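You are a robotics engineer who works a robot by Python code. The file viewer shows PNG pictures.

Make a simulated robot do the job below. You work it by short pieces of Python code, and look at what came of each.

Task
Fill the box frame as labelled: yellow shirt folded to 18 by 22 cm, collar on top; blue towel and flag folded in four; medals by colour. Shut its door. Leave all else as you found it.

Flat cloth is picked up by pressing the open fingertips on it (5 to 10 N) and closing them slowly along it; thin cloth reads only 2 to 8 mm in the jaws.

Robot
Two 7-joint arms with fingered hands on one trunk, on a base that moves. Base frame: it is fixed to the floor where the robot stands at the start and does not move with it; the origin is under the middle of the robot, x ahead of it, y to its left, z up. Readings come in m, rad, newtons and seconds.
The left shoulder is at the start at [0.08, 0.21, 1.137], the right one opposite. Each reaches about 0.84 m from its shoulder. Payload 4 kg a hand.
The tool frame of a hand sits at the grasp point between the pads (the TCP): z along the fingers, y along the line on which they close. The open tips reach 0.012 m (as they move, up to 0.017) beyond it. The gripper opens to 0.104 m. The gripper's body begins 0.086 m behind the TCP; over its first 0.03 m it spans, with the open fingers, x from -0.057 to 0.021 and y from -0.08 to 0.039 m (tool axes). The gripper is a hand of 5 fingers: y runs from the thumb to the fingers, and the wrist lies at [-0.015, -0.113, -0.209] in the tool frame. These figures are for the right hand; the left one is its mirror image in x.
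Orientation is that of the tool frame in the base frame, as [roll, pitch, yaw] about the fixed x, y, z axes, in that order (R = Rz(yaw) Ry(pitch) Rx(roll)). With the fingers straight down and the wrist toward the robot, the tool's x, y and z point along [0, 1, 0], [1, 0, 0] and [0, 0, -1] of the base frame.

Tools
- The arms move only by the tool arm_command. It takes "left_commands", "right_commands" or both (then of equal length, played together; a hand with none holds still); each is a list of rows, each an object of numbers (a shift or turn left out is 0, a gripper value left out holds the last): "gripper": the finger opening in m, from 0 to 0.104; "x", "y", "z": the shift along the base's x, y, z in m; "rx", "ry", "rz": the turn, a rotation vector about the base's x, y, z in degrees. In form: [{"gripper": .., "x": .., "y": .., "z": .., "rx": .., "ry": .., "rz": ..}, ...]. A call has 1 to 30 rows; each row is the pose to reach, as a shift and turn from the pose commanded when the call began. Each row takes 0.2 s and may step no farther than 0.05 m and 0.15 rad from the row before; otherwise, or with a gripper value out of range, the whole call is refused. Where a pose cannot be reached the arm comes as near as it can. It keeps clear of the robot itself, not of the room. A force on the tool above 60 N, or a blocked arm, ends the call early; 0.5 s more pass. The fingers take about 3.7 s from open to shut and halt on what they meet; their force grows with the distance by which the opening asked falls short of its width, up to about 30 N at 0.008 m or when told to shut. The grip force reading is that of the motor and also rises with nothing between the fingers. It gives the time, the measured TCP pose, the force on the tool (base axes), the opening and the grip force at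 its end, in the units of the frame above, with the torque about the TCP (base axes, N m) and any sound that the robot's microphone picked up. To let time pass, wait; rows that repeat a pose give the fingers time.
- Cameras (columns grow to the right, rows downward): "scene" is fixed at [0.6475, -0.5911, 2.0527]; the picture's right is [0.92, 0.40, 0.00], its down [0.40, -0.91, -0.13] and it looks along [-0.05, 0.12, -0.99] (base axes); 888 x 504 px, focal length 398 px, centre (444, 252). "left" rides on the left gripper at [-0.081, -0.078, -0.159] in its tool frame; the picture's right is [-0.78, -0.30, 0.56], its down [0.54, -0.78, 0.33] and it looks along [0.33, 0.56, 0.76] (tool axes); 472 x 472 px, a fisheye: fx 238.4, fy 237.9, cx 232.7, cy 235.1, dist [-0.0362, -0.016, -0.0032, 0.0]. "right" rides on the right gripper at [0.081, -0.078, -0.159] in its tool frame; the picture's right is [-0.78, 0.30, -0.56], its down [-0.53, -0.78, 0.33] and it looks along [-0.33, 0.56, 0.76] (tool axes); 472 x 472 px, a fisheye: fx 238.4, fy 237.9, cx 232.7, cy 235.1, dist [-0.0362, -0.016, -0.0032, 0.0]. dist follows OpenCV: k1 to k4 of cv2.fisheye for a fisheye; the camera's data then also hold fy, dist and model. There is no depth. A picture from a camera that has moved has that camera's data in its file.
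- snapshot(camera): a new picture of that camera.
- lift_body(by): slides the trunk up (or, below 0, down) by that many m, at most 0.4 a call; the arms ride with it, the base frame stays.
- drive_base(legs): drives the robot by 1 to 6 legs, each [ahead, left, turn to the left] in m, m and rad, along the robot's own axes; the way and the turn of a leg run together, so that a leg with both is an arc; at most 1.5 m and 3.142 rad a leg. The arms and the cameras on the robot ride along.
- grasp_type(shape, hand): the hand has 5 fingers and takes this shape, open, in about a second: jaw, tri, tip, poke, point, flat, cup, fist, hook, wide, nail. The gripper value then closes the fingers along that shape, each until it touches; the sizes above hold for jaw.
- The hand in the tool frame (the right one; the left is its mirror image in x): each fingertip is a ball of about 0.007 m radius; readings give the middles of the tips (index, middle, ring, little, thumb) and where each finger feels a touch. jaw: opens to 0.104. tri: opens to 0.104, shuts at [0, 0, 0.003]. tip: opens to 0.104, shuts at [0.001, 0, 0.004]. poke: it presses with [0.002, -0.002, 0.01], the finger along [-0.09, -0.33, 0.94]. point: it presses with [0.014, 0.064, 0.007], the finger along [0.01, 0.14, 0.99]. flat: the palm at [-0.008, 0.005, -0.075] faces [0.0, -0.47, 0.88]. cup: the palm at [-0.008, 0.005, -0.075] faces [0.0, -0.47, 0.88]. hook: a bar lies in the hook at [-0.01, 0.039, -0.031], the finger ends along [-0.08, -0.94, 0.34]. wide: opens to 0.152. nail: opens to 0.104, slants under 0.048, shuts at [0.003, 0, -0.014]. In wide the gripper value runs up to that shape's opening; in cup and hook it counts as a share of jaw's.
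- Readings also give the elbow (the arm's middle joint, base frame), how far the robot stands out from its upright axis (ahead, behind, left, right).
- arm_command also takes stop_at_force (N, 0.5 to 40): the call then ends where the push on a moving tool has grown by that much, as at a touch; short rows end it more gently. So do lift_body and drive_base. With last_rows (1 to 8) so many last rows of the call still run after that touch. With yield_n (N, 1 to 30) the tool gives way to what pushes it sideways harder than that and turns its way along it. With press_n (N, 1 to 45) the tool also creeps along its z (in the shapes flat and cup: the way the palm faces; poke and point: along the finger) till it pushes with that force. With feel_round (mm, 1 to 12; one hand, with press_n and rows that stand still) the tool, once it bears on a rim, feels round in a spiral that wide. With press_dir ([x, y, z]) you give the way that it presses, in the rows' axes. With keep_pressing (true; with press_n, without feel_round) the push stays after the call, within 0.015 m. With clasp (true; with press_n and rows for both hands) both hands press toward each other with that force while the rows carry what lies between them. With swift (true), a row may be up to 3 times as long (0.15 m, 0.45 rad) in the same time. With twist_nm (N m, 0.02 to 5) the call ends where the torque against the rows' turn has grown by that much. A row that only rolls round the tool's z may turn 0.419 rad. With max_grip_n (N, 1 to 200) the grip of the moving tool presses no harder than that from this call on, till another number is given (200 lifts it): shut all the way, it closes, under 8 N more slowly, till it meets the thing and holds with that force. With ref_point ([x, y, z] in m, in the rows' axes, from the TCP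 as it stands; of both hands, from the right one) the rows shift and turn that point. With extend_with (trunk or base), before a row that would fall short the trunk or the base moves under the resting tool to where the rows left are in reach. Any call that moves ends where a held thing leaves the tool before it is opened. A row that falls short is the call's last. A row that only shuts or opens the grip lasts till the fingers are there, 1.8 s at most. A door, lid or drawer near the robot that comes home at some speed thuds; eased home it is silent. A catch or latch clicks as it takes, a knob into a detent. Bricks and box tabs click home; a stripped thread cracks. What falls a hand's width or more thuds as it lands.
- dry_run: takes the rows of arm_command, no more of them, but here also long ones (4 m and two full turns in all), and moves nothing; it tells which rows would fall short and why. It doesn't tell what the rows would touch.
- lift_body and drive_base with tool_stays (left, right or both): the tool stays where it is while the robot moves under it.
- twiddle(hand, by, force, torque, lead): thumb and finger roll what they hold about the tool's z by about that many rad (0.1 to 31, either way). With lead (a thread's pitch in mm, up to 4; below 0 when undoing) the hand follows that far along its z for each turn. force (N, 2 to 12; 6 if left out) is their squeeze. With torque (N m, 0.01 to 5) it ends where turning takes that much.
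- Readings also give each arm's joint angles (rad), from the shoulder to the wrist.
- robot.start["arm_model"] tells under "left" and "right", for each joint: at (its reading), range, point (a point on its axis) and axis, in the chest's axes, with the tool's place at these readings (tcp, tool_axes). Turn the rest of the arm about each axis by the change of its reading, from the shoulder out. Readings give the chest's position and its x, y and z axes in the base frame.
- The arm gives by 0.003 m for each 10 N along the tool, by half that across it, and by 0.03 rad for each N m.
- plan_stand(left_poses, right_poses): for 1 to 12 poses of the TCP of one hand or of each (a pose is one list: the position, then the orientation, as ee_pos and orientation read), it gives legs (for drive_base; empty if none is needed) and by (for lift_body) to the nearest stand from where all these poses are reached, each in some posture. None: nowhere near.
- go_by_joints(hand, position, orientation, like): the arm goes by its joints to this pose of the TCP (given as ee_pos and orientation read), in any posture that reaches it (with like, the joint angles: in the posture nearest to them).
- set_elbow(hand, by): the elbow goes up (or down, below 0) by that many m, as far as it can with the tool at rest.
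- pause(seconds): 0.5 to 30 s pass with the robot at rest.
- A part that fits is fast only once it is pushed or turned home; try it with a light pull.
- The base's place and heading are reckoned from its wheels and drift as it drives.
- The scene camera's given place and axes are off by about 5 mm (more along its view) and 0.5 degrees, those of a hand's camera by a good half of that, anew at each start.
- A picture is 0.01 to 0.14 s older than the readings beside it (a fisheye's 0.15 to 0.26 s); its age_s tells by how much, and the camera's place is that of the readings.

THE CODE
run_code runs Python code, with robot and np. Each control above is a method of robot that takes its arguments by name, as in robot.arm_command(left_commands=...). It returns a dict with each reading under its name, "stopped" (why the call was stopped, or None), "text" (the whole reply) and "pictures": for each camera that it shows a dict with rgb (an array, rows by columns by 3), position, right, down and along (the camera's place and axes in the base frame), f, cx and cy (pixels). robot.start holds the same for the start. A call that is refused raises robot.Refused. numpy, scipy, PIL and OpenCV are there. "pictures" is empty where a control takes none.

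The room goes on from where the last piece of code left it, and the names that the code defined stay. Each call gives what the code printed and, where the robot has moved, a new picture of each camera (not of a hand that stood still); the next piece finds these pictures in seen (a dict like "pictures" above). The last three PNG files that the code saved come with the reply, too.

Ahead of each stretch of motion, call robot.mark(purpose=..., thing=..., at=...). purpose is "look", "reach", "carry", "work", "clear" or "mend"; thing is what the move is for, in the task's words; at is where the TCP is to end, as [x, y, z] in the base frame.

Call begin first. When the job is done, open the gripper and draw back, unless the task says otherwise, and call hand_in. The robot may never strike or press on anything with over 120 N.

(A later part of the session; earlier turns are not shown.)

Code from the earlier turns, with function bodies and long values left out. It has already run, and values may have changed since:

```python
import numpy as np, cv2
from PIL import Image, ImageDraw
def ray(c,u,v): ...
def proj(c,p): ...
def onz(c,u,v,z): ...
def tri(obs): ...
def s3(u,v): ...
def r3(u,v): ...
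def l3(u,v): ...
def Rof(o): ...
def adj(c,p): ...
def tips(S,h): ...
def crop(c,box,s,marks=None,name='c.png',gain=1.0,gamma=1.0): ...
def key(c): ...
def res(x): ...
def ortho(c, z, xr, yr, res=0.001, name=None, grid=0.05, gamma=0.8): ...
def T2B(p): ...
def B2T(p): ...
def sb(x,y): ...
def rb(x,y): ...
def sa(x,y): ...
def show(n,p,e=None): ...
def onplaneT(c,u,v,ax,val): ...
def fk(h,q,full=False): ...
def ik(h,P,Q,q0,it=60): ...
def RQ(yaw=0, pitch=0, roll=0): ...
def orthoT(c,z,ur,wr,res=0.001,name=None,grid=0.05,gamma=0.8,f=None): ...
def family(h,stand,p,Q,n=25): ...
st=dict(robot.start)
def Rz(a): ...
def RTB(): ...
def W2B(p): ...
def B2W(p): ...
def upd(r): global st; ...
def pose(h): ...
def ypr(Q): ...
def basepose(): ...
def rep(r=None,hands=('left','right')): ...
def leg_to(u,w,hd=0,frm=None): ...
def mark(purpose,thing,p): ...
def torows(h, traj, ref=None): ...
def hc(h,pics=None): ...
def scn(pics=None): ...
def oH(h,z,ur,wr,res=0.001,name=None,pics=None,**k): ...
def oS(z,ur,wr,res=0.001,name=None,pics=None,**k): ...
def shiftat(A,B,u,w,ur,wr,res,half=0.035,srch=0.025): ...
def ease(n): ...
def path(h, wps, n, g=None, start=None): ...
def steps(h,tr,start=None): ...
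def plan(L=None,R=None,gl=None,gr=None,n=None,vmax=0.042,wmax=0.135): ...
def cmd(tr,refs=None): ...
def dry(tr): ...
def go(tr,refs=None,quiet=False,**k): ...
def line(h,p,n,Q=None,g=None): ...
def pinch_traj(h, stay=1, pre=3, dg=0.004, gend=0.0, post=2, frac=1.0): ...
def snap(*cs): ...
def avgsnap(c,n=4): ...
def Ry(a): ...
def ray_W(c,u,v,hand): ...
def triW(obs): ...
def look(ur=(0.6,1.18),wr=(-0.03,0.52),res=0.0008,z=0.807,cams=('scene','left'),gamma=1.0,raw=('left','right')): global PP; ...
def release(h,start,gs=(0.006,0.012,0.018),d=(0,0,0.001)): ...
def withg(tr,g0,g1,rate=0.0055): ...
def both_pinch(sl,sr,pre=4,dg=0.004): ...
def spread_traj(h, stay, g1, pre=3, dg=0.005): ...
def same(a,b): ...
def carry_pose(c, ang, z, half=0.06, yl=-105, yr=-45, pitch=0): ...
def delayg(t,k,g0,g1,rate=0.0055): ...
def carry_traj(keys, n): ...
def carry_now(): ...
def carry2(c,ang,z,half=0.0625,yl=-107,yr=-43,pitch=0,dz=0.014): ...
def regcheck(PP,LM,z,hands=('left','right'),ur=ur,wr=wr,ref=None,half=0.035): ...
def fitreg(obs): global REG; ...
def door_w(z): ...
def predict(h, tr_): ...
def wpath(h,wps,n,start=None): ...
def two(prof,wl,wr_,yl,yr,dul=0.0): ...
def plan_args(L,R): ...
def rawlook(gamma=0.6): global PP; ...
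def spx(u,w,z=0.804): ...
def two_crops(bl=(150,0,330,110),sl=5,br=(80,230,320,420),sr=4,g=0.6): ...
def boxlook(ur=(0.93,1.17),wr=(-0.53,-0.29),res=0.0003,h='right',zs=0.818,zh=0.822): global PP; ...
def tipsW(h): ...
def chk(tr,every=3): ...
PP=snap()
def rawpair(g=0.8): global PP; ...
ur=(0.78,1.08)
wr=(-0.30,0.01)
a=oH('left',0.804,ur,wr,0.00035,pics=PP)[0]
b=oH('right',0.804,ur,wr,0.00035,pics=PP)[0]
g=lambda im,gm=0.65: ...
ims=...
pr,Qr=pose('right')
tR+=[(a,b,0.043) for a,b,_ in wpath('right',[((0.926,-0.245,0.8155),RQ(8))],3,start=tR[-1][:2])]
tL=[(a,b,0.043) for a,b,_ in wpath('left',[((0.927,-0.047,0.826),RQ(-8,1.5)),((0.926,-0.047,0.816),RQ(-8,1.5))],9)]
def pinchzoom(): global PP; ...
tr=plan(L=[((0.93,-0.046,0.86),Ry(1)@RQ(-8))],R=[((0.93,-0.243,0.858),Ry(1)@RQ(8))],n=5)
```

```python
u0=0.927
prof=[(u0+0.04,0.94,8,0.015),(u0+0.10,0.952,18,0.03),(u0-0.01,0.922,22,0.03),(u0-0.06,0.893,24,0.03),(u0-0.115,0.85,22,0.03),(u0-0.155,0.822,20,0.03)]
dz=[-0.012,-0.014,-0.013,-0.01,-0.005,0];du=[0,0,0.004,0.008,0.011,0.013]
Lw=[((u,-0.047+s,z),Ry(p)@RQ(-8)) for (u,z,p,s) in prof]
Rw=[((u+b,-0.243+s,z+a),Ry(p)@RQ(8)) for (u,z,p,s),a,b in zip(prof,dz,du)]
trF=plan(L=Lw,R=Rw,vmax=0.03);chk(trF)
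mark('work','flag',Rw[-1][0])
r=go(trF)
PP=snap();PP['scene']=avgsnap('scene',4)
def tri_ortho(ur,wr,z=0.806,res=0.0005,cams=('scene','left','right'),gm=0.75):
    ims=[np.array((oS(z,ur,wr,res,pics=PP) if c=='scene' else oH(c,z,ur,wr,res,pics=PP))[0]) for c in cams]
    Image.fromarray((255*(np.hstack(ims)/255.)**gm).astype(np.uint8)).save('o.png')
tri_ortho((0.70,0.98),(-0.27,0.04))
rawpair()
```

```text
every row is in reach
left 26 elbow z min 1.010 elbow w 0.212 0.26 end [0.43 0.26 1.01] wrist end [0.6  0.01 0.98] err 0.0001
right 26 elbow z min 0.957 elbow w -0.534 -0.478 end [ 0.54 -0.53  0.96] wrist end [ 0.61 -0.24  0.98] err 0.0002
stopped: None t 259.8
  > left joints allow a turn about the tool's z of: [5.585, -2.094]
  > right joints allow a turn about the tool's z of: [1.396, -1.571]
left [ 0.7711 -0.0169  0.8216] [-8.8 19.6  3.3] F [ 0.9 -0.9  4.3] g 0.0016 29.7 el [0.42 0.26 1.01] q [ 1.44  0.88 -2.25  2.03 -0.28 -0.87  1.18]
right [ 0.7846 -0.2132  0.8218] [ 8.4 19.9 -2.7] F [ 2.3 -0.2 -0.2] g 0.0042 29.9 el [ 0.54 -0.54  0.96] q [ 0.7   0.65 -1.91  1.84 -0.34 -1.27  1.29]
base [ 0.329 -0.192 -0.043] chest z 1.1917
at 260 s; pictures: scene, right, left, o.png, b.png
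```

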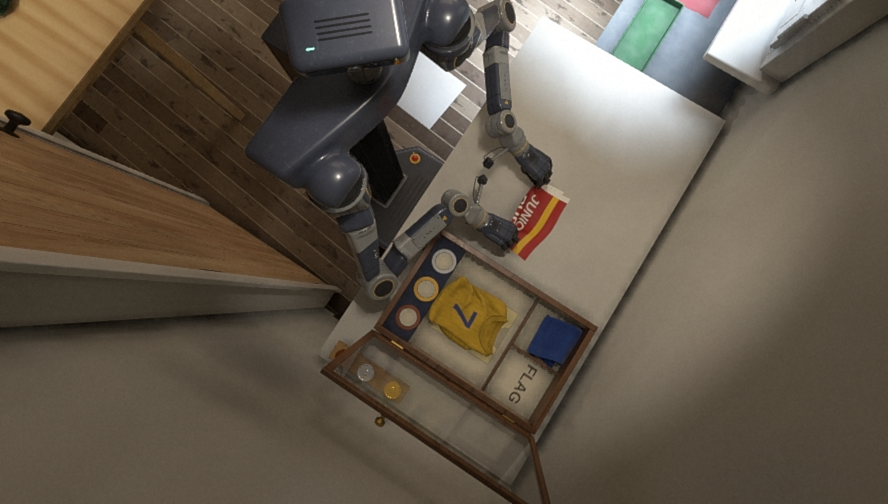

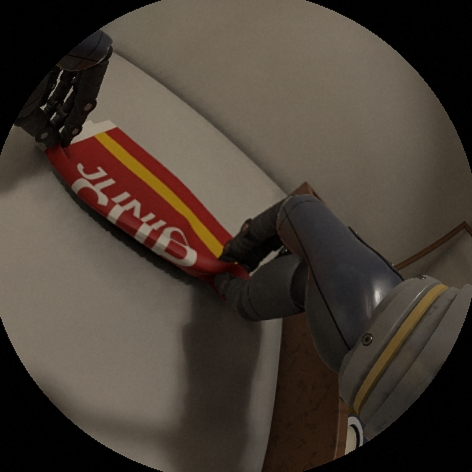

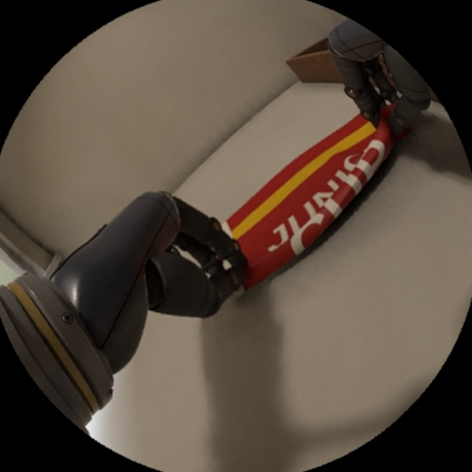

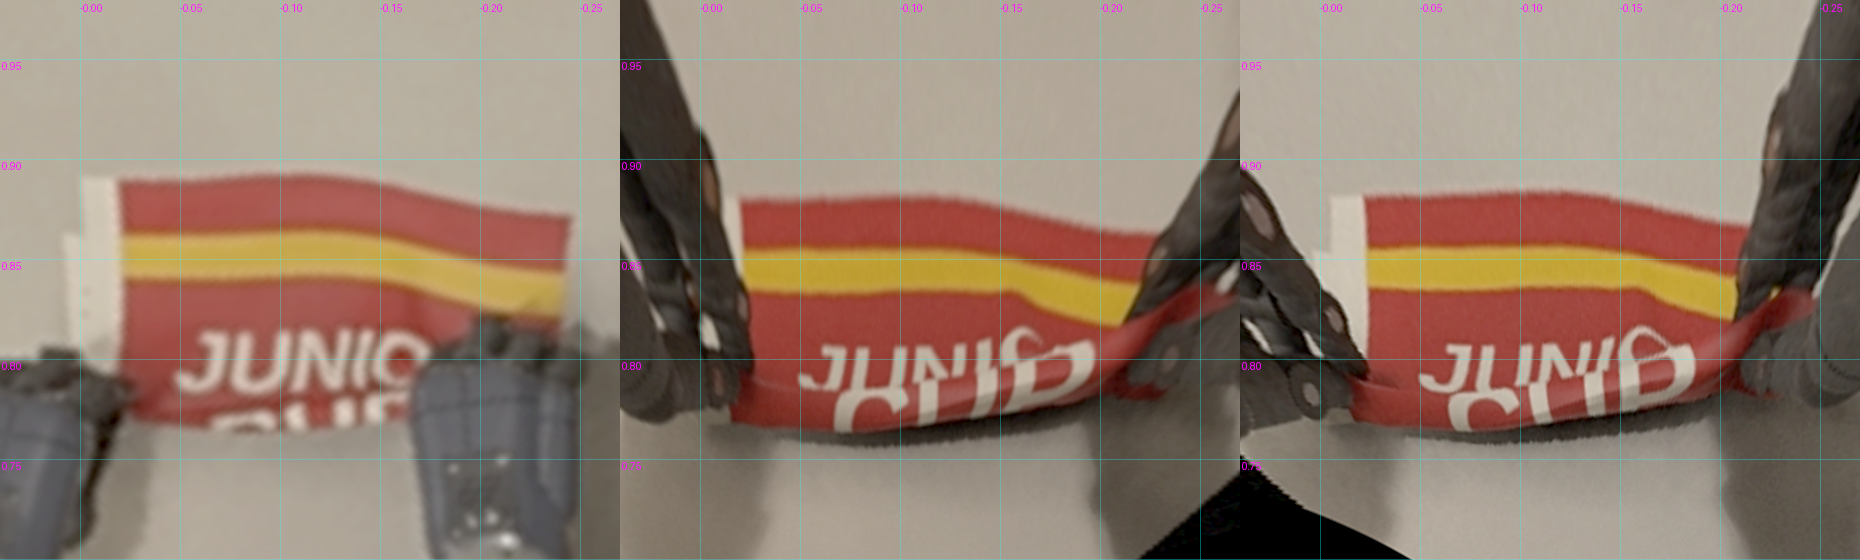

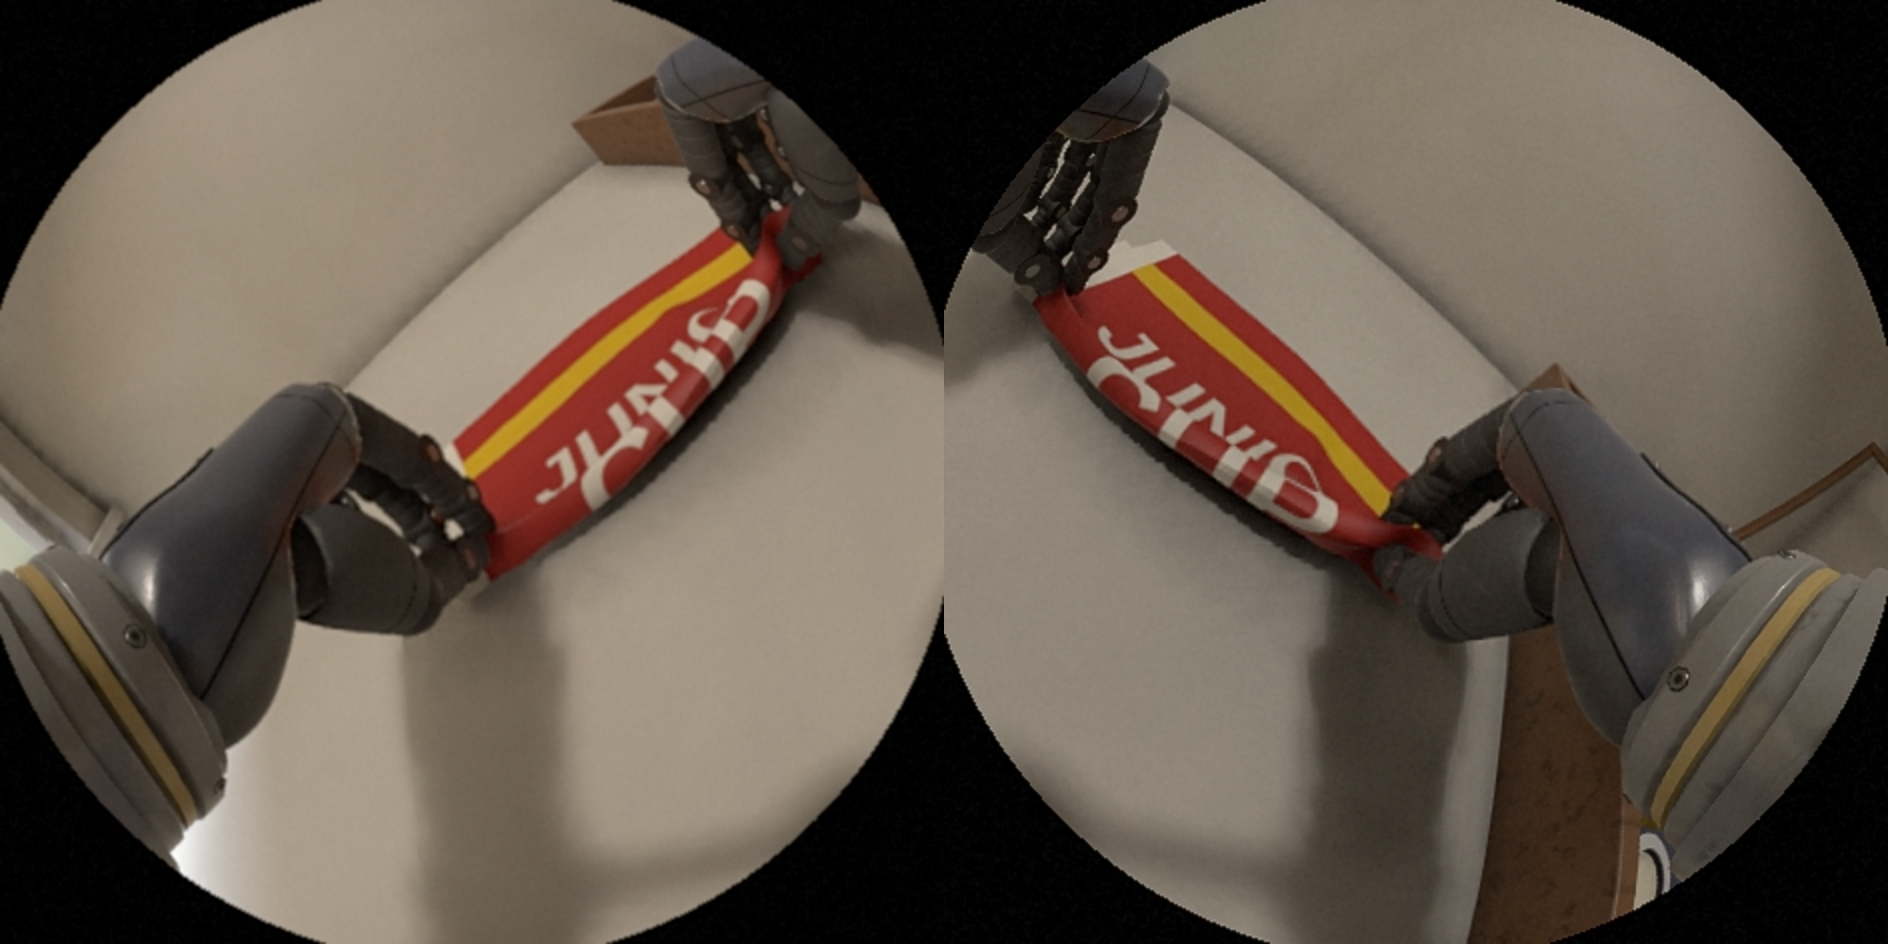

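```python
out={}
for h,wp,g1 in [('left',[((0.755,-0.02,0.86),Ry(12)@RQ(-14)),((0.79,-0.07,0.92),RQ(-50))],0.04),('right',[((0.765,-0.222,0.875),Ry(12)@RQ(12)),((0.79,-0.30,0.94),Ry(4)@RQ(25)),((0.81,-0.39,0.955),RQ(40))],0.06)]:
    t=release(h,pose(h),gs=(0.008,0.0135,0.019,0.024),d=(-0.0055,0,0.0005))
    t+=withg(wpath(h,wp,9,start=t[-1][:2]),0.024,g1);out[h]=t;print(steps(h,t))
chk(out)
mark('clear','flag',(0.81,-0.39,0.955))
r=go(out)
PP=snap();PP['scene']=avgsnap('scene',4)
tri_ortho((0.70,0.98),(-0.27,0.04))
rawpair()
```

```text
(np.float64(0.01789199462561938), 0.12099035072597333)
(np.float64(0.03961492200226963), 0.09554381137234337)
every row is in reach
left 13 elbow z min 1.009 elbow w 0.26 0.299 end [0.58 0.26 1.24] wrist end [0.73 0.03 1.13] err 0.0001
right 13 elbow z min 0.957 elbow w -0.652 -0.537 end [ 0.51 -0.65  1.07] wrist end [ 0.73 -0.47  1.16] err 0.0001
stopped: None t 263.0
  > left joints allow a turn about the tool's z of: [0.0, 0.0]
  > right joints allow a turn about the tool's z of: [2.793, -2.967]
left [ 0.7908 -0.0703  0.921 ] [-49.8   0.    0. ] F [-0.1 -0.   0.6] g 0.0395 0.1 el [0.58 0.26 1.25] q [ 0.89  1.75 -1.94  1.87  1.57 -0.52  0.11]
right [ 0.81   -0.3909  0.9548] [40.  -0.1 -0.2] F [ 0.4 -0.1 -0.4] g 0.0593 0.0 el [ 0.51 -0.65  1.06] q [ 1.1   1.14 -1.32  1.84  1.25 -1.26 -0.08]
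base [ 0.329 -0.192 -0.043] chest z 1.1893
at 263 s; pictures: scene, right, left, o.png, b.png
```

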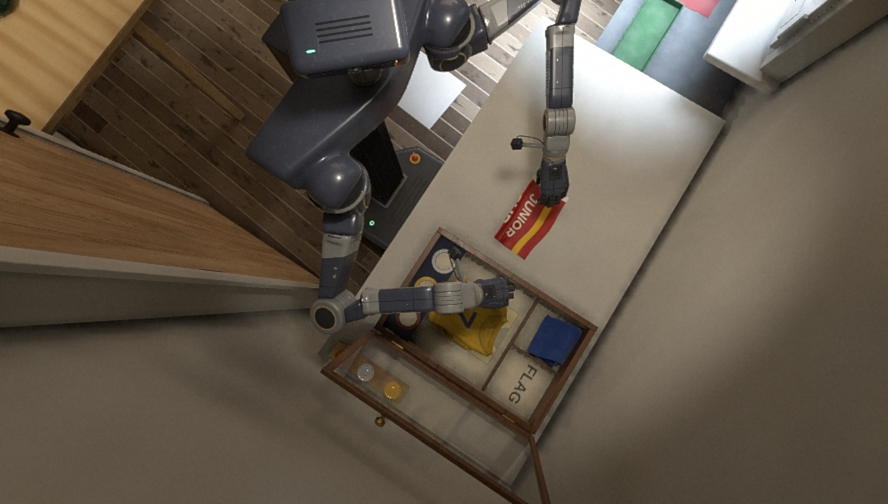

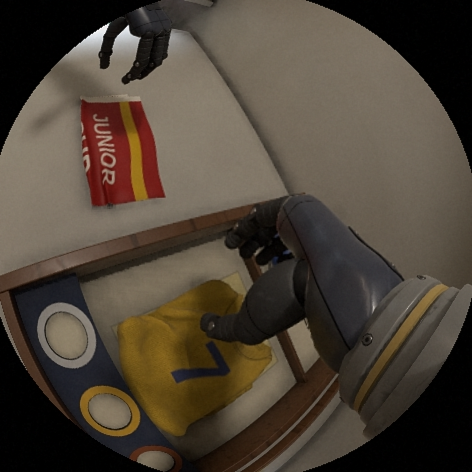

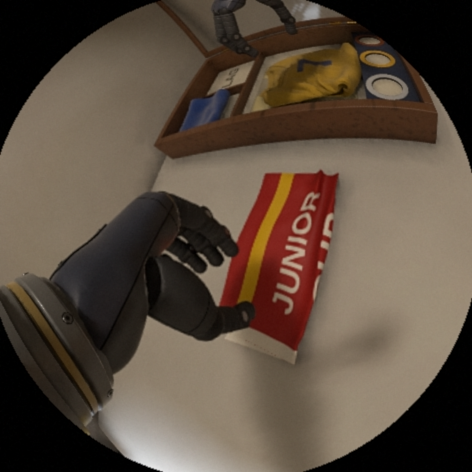

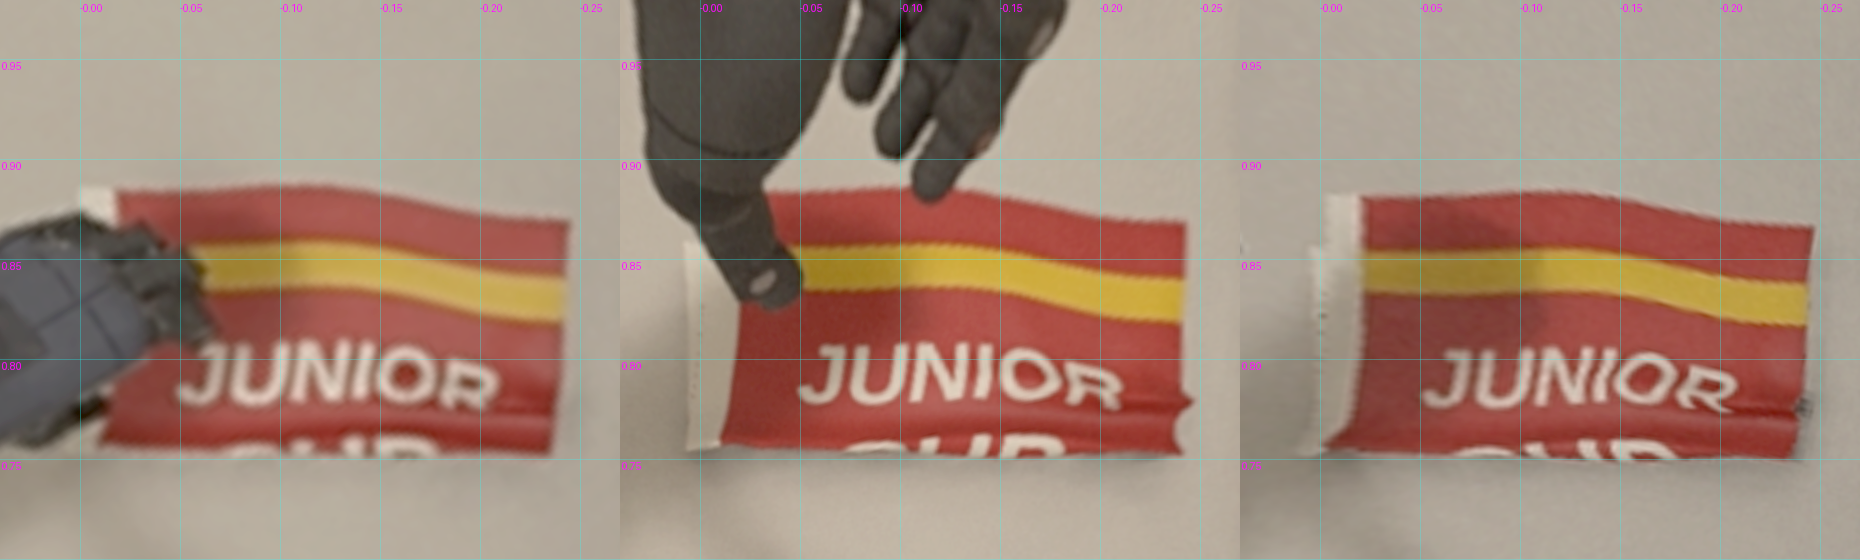

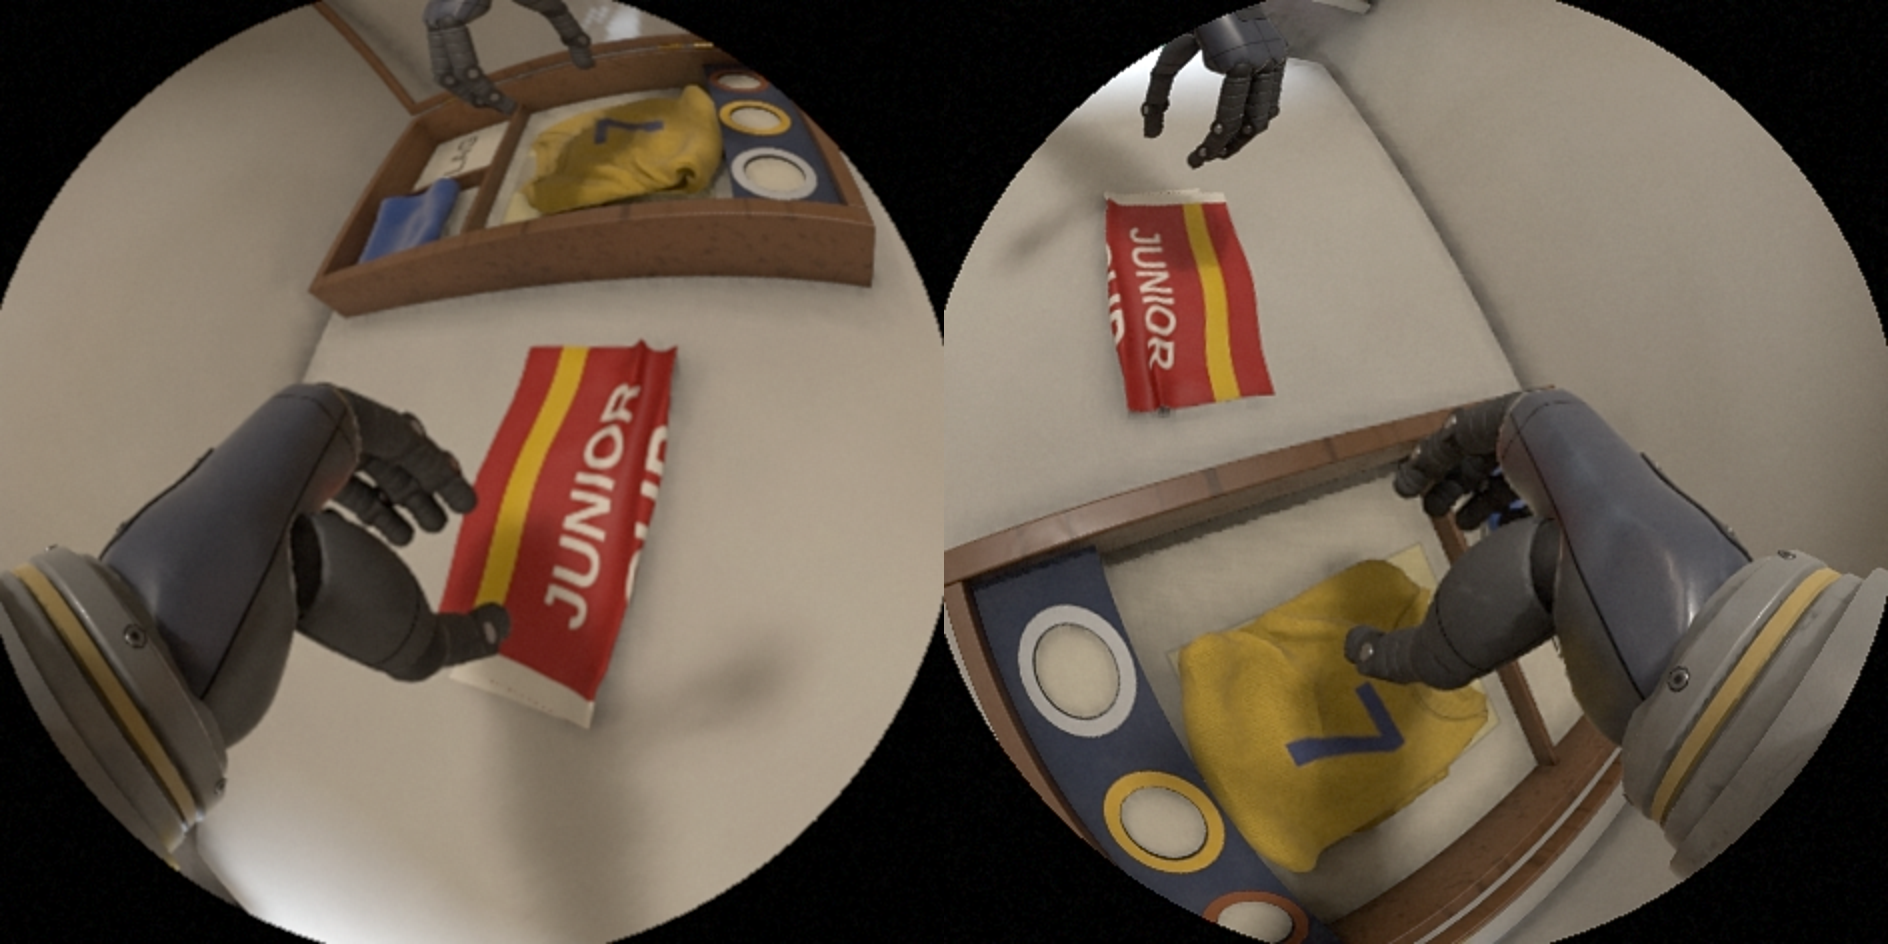

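```python
QF=RQ(90,1)
tr=plan(L=[((0.795,0.04,0.93),RQ(-52)),((0.80,0.13,0.93),RQ(-55))],
        R=[((0.81,-0.26,0.94),RQ(62)),((0.808,-0.13,0.89),RQ(86)),((0.808,-0.108,0.845),QF),((0.808,-0.108,0.8165),QF)],gr=0.072,vmax=0.04)
chk(tr)
for x in predict('right',tr['right'])[::2]: print(x[0].round(2),x[1].round(2),x[3].round(2))
```

```text
every row is in reach
left 13 elbow z min 1.186 elbow w 0.264 0.316 end [0.46 0.32 1.19] wrist end [0.75 0.23 1.14] err 0.0002
right 13 elbow z min 1.031 elbow w -0.646 -0.472 end [ 0.65 -0.47  1.03] wrist end [ 0.82 -0.23  1.02] err 0.0000
[ 0.52 -0.65  1.06] [ 0.74 -0.46  1.16] [ 1.06  1.15 -1.32  1.82  1.26 -1.25 -0.1 ]
[ 0.55 -0.63  1.06] [ 0.75 -0.43  1.16] [ 0.94  1.15 -1.33  1.79  1.28 -1.23 -0.14]
[ 0.59 -0.6   1.07] [ 0.77 -0.37  1.15] [ 0.76  1.16 -1.34  1.71  1.31 -1.2  -0.22]
[ 0.63 -0.56  1.07] [ 0.79 -0.31  1.13] [ 0.54  1.16 -1.35  1.57  1.36 -1.16 -0.35]
[ 0.66 -0.51  1.06] [ 0.81 -0.25  1.11] [ 0.33  1.15 -1.35  1.37  1.44 -1.12 -0.56]
[ 0.66 -0.48  1.05] [ 0.82 -0.23  1.06] [ 0.22  1.08 -1.36  1.22  1.47 -1.06 -0.73]
[ 0.65 -0.47  1.03] [ 0.82 -0.23  1.02] [ 0.21  1.02 -1.38  1.16  1.46 -1.01 -0.81]
at 263 s; pictures: scene
```

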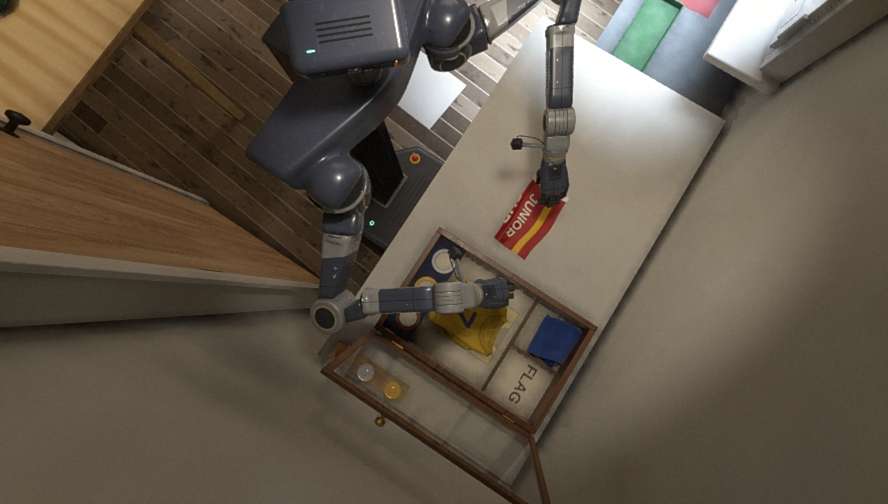

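```python
mark('reach','flag',(0.808,-0.108,0.8165))
r=go(tr)
mark('work','flag',(0.808,-0.108,0.813))
r=go({'right':pinch_traj('right',0,pre=3,dg=0.0055,post=1)},press_n=5.5)
print(st['right_fingertips'])
PP=snap();PP['scene']=avgsnap('scene',4)
tri_ortho((0.70,0.98),(-0.27,0.04))
rawpair()
```

```text
stopped: None t 266.7
  > left joints allow a turn about the tool's z of: [2.269, -0.524]
  > right joints allow a turn about the tool's z of: [3.316, -1.222]
left [0.7999 0.1304 0.929 ] [-54.9   0.2  -0.1] F [-1.  -0.6  1.1] g 0.0395 0.0 el [0.46 0.32 1.19] q [ 1.33  1.54 -1.73  1.55  2.06 -0.97 -0.94]
right [ 0.8089 -0.1074  0.8171] [90.   1.   0.2] F [ 1.4  0.7 -1.8] g 0.072 0.2 el [ 0.65 -0.47  1.03] q [ 0.21  1.02 -1.38  1.16  1.46 -1.01 -0.81]
base [ 0.329 -0.192 -0.043] chest z 1.1912
stopped: stopped in row 8 (right hand): the held thing left the tool; the commanded pose is now the measured one t 269.9
  > right joints allow a turn about the tool's z of: [3.316, -1.047]
  > stopped in row 8 (right hand): the held thing left the tool; the commanded pose is now the measured one
right [ 0.8087 -0.106   0.8124] [90.   1.   0.2] F [2.4 0.4 4.1] g 0.0481 0.1 el [ 0.65 -0.47  1.03] q [ 0.2   1.02 -1.38  1.15  1.46 -1.   -0.82]
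base [ 0.329 -0.192  0.014] chest z 1.1913
[[0.0057, 0.0335, 0.0042], [-0.0108, 0.0311, 0.0035], [-0.0281, 0.0286, -0.0002], [-0.0425, 0.0316, -0.0115], [0.0002, -0.0334, 0.0035]]
at 270 s; pictures: scene, right, left, o.png, b.png
```

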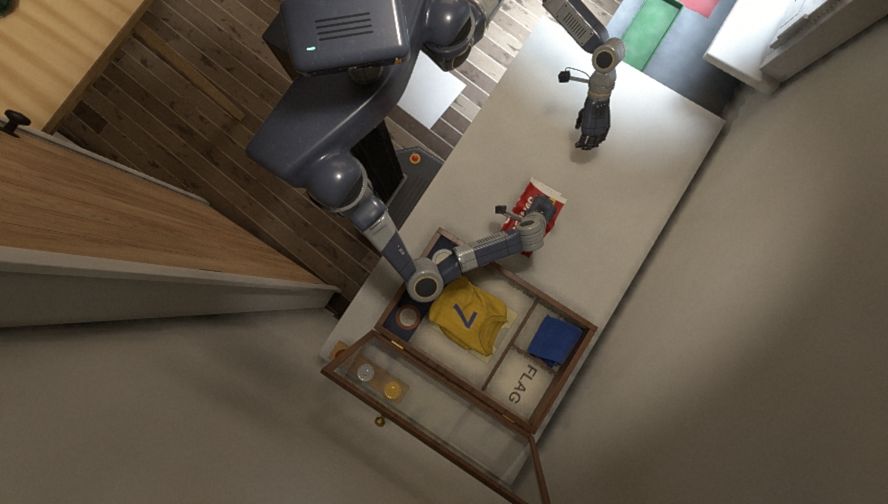

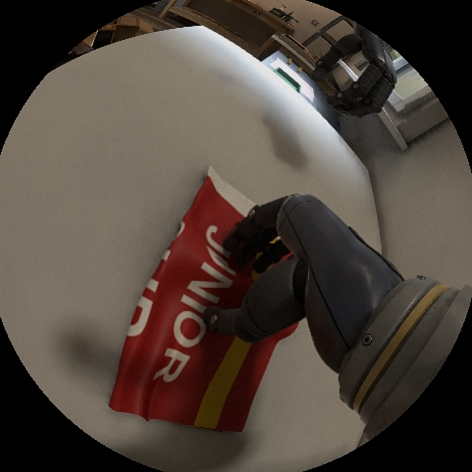

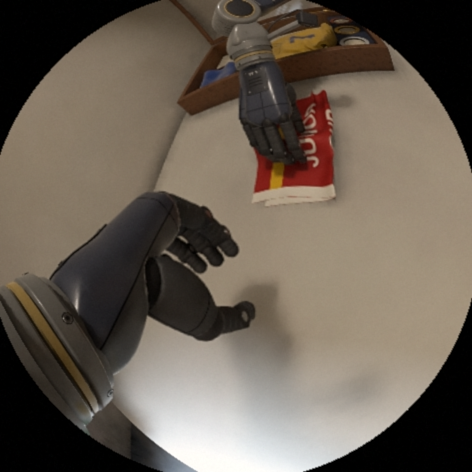

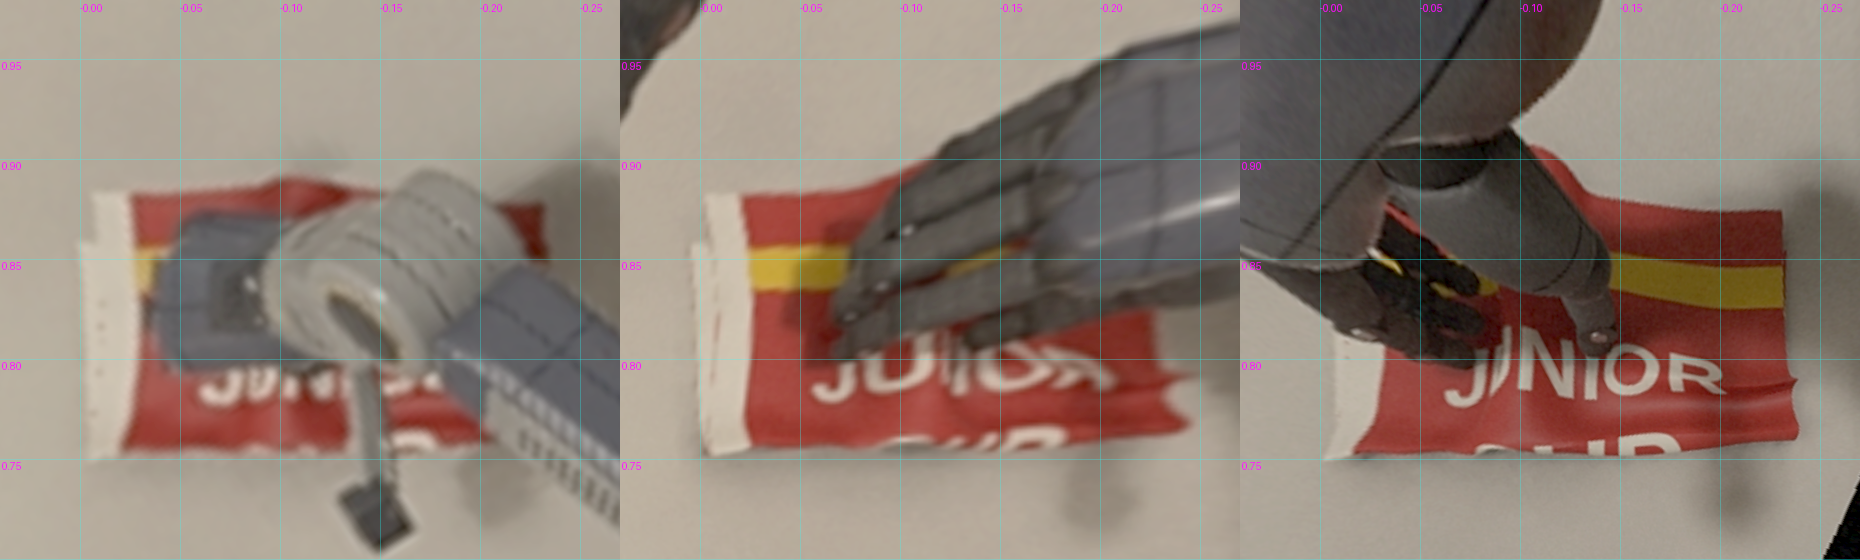

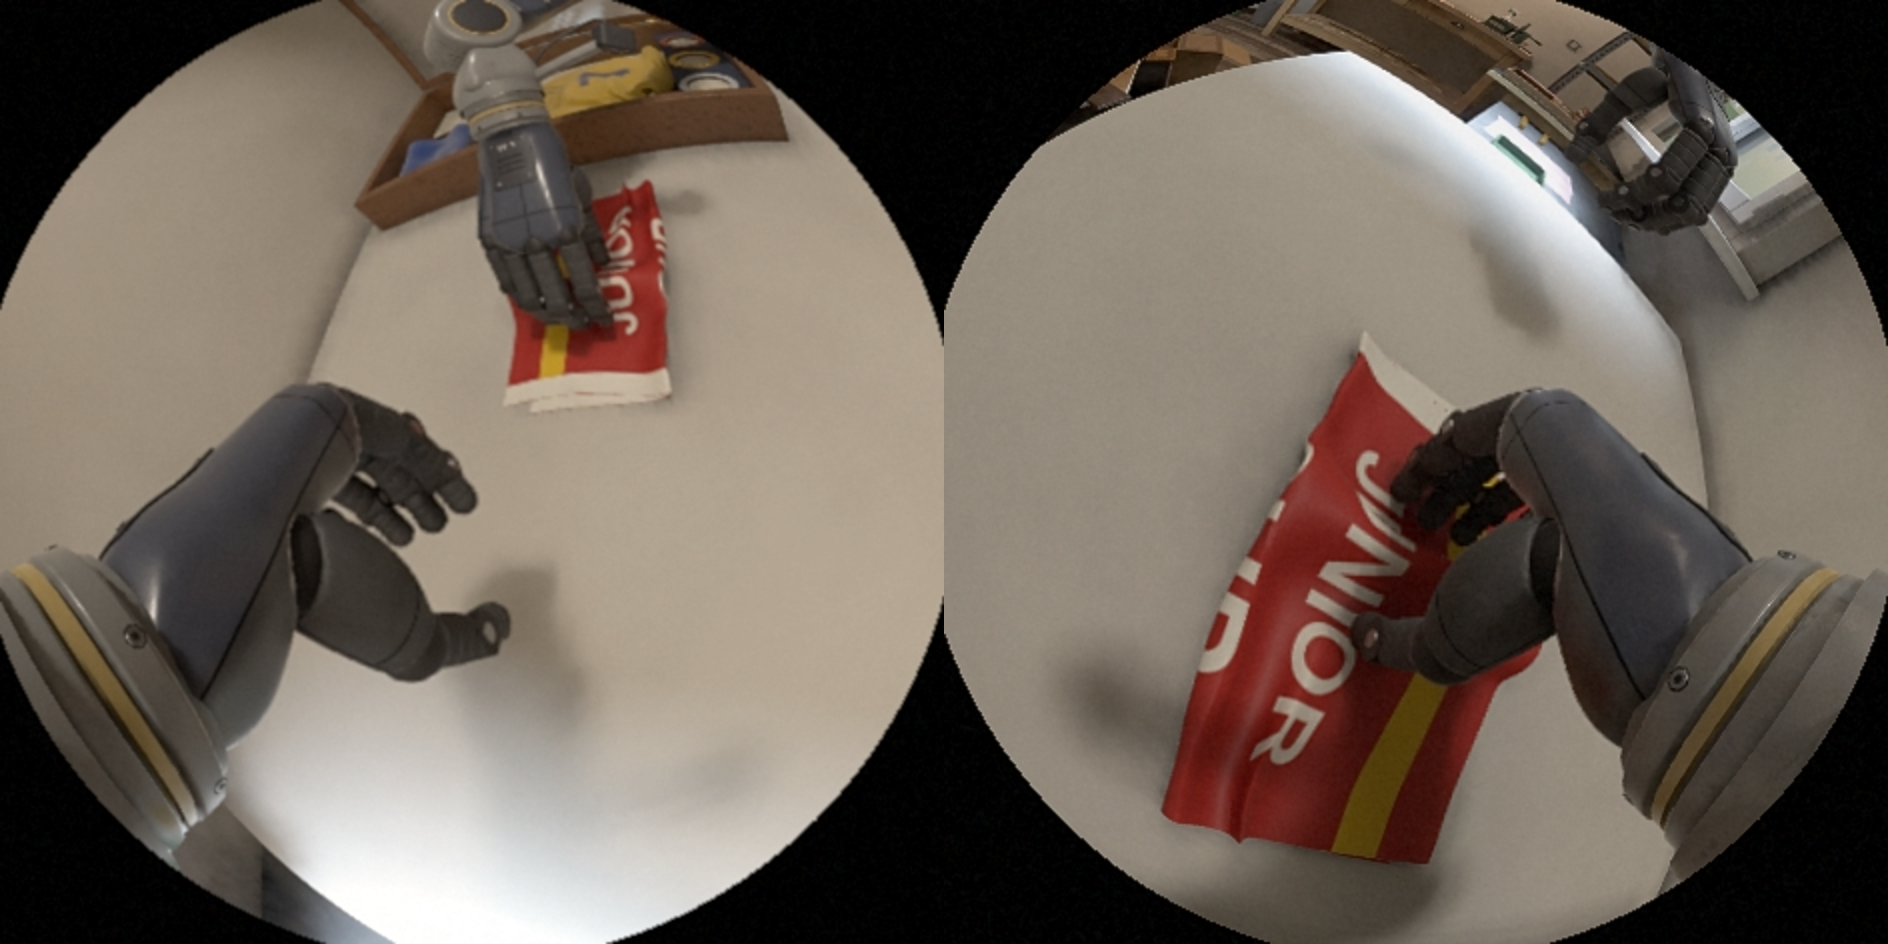

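```python
for i in range(3):
    r=go({'right':pinch_traj('right',0,pre=1,dg=0.0055,post=1)},press_n=5.5)
    if not r['stopped']: break
print(st['right_fingertips'])
PP=snap();PP['scene']=avgsnap('scene',4)
tri_ortho((0.70,0.98),(-0.27,0.04))
rawpair()
```

```text
stopped: None t 277.5
  > right joints allow a turn about the tool's z of: [3.316, -1.047]
right [ 0.8093 -0.1067  0.8108] [90.   1.2  0.1] F [ 1.8 -0.1  4.3] g 0.0112 30.3 el [ 0.65 -0.47  1.03] q [ 0.2   1.01 -1.37  1.14  1.45 -1.   -0.83]
base [ 0.329 -0.192  0.014] chest z 1.1912
[[0.0052, 0.0142, 0.0033], [-0.0109, 0.0133, 0.0034], [-0.0278, 0.0098, 0.0012], [-0.0432, 0.0113, -0.0122], [0.0008, -0.0005, -0.0003]]
at 278 s; pictures: scene, right, o.png, b.png
```

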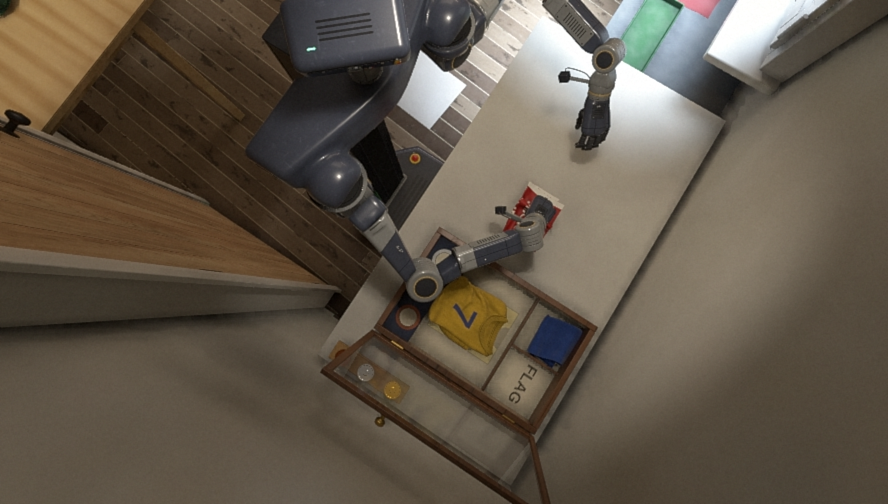

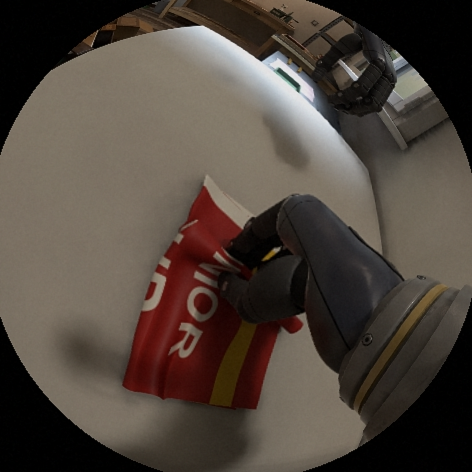

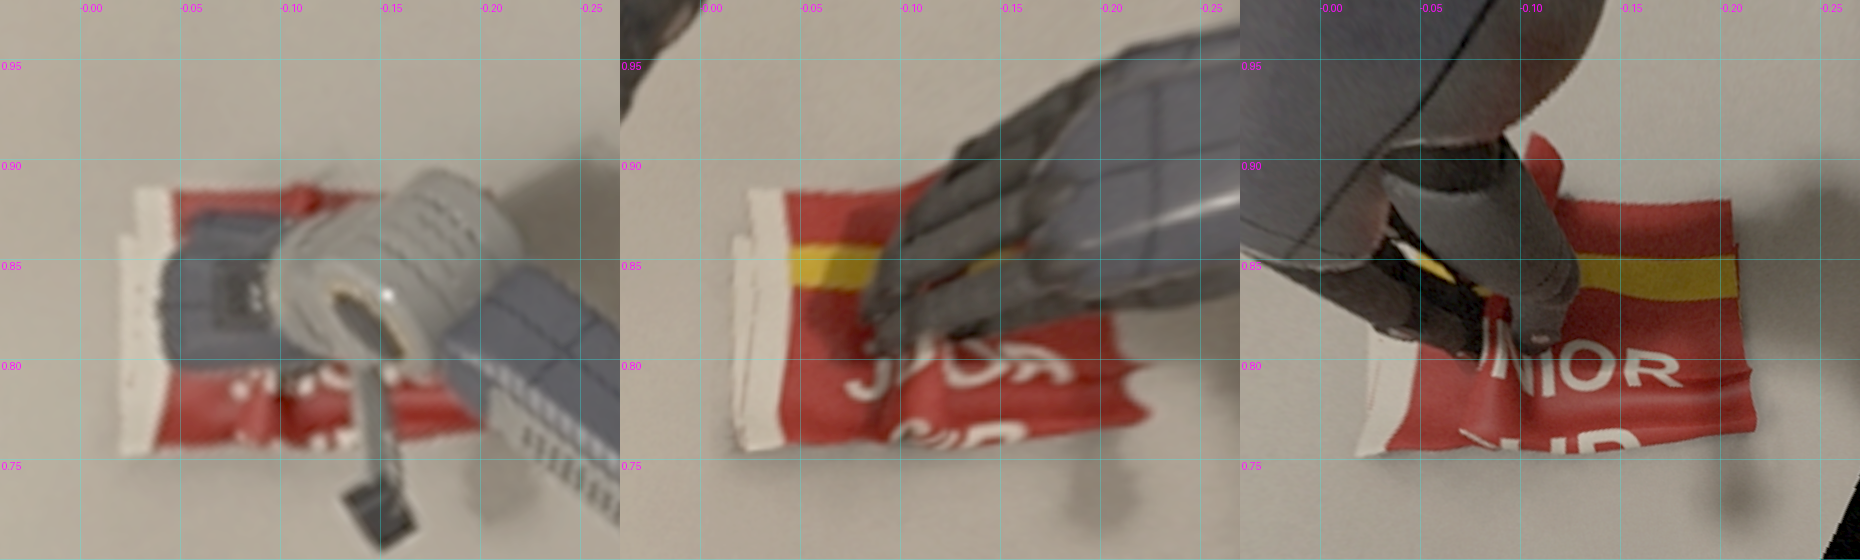

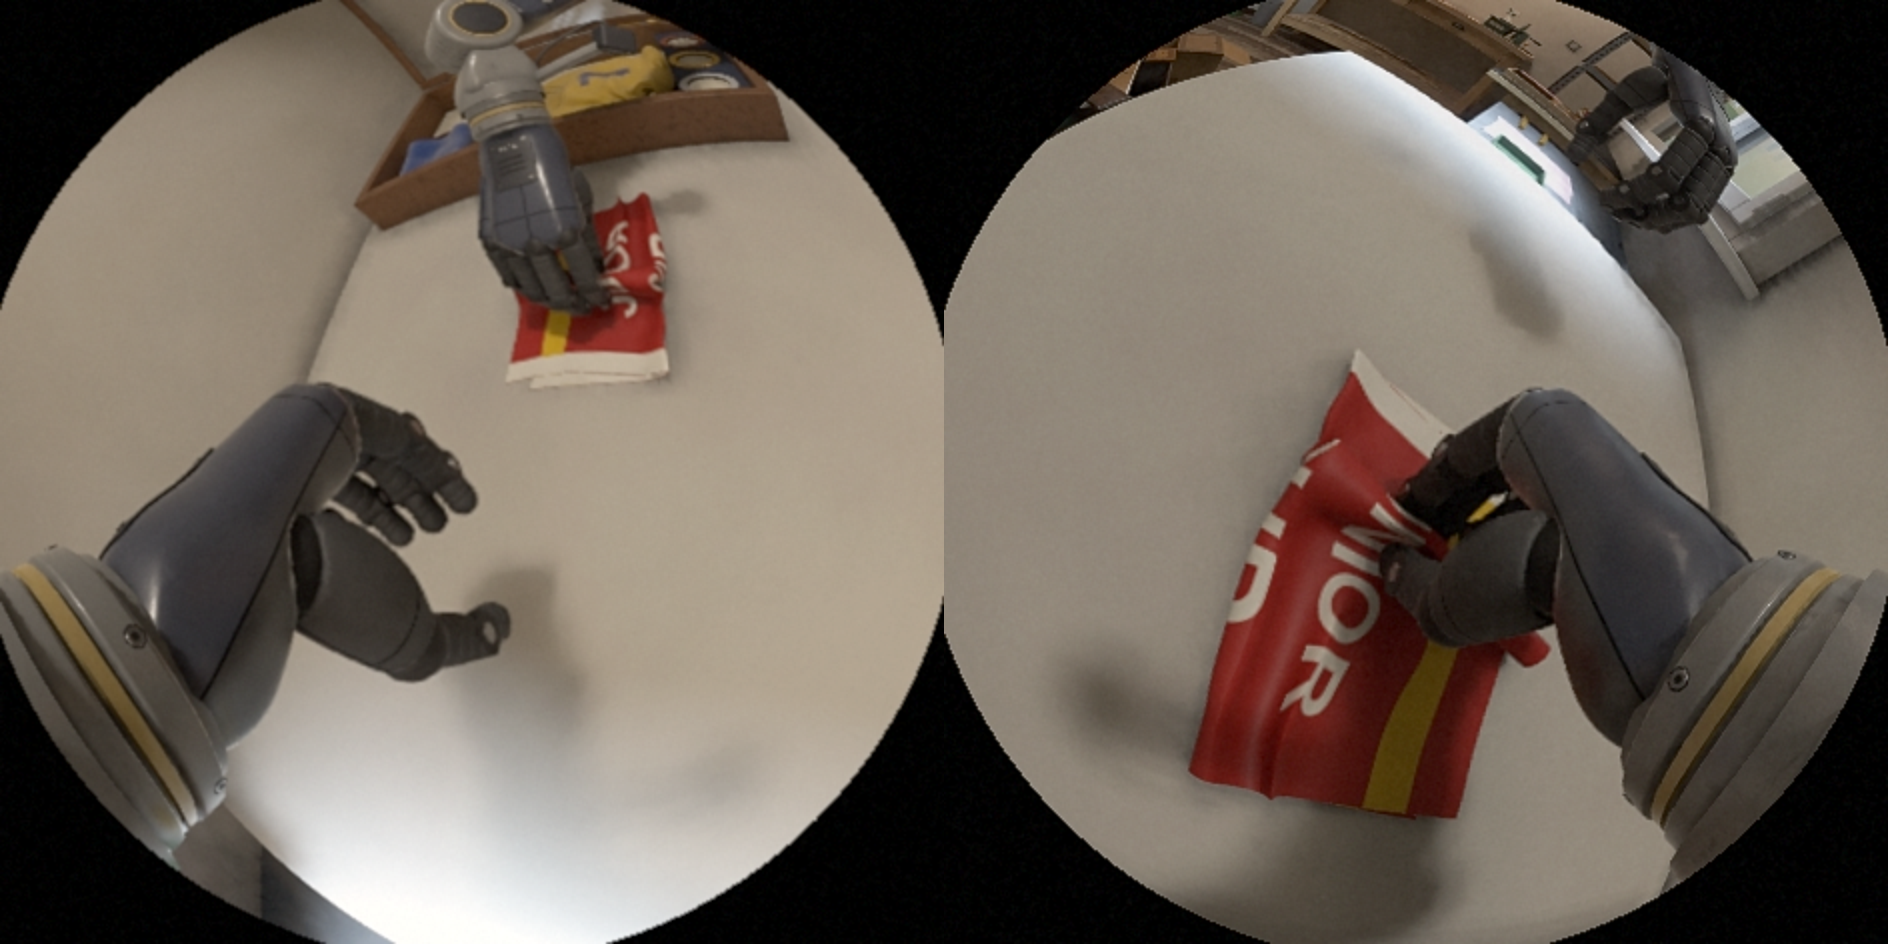

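```python
tr=plan(R=[((0.812,-0.108,0.875),RQ(88)),((0.835,-0.13,0.955),RQ(66)),((0.91,-0.22,1.0),RQ(18))],vmax=0.03,wmax=0.11)
chk(tr)
mark('carry','flag',(0.91,-0.22,1.0))
r=go(tr)
PP=snap();PP['left']=avgsnap('left');PP['right']=avgsnap('right')
two_crops((150,0,330,130),5,(80,220,320,420),4)
```

```text
every row is in reach
right 18 elbow z min 1.033 elbow w -0.527 -0.47 end [ 0.67 -0.53  1.13] wrist end [ 0.81 -0.27  1.21] err 0.0002
stopped: None t 281.6
  > right joints allow a turn about the tool's z of: [2.094, -1.92]
right [ 0.9094 -0.2199  0.9982] [17.8 -0.3 -0.2] F [ 0.2  1.2 -0.1] g 0.0057 30.2 el [ 0.67 -0.53  1.13] q [ 0.38  1.39 -1.29  1.47  0.93 -1.33  0.72]
base [ 0.329 -0.192 -0.043] chest z 1.1912
at 282 s; pictures: scene, right, c.png
```

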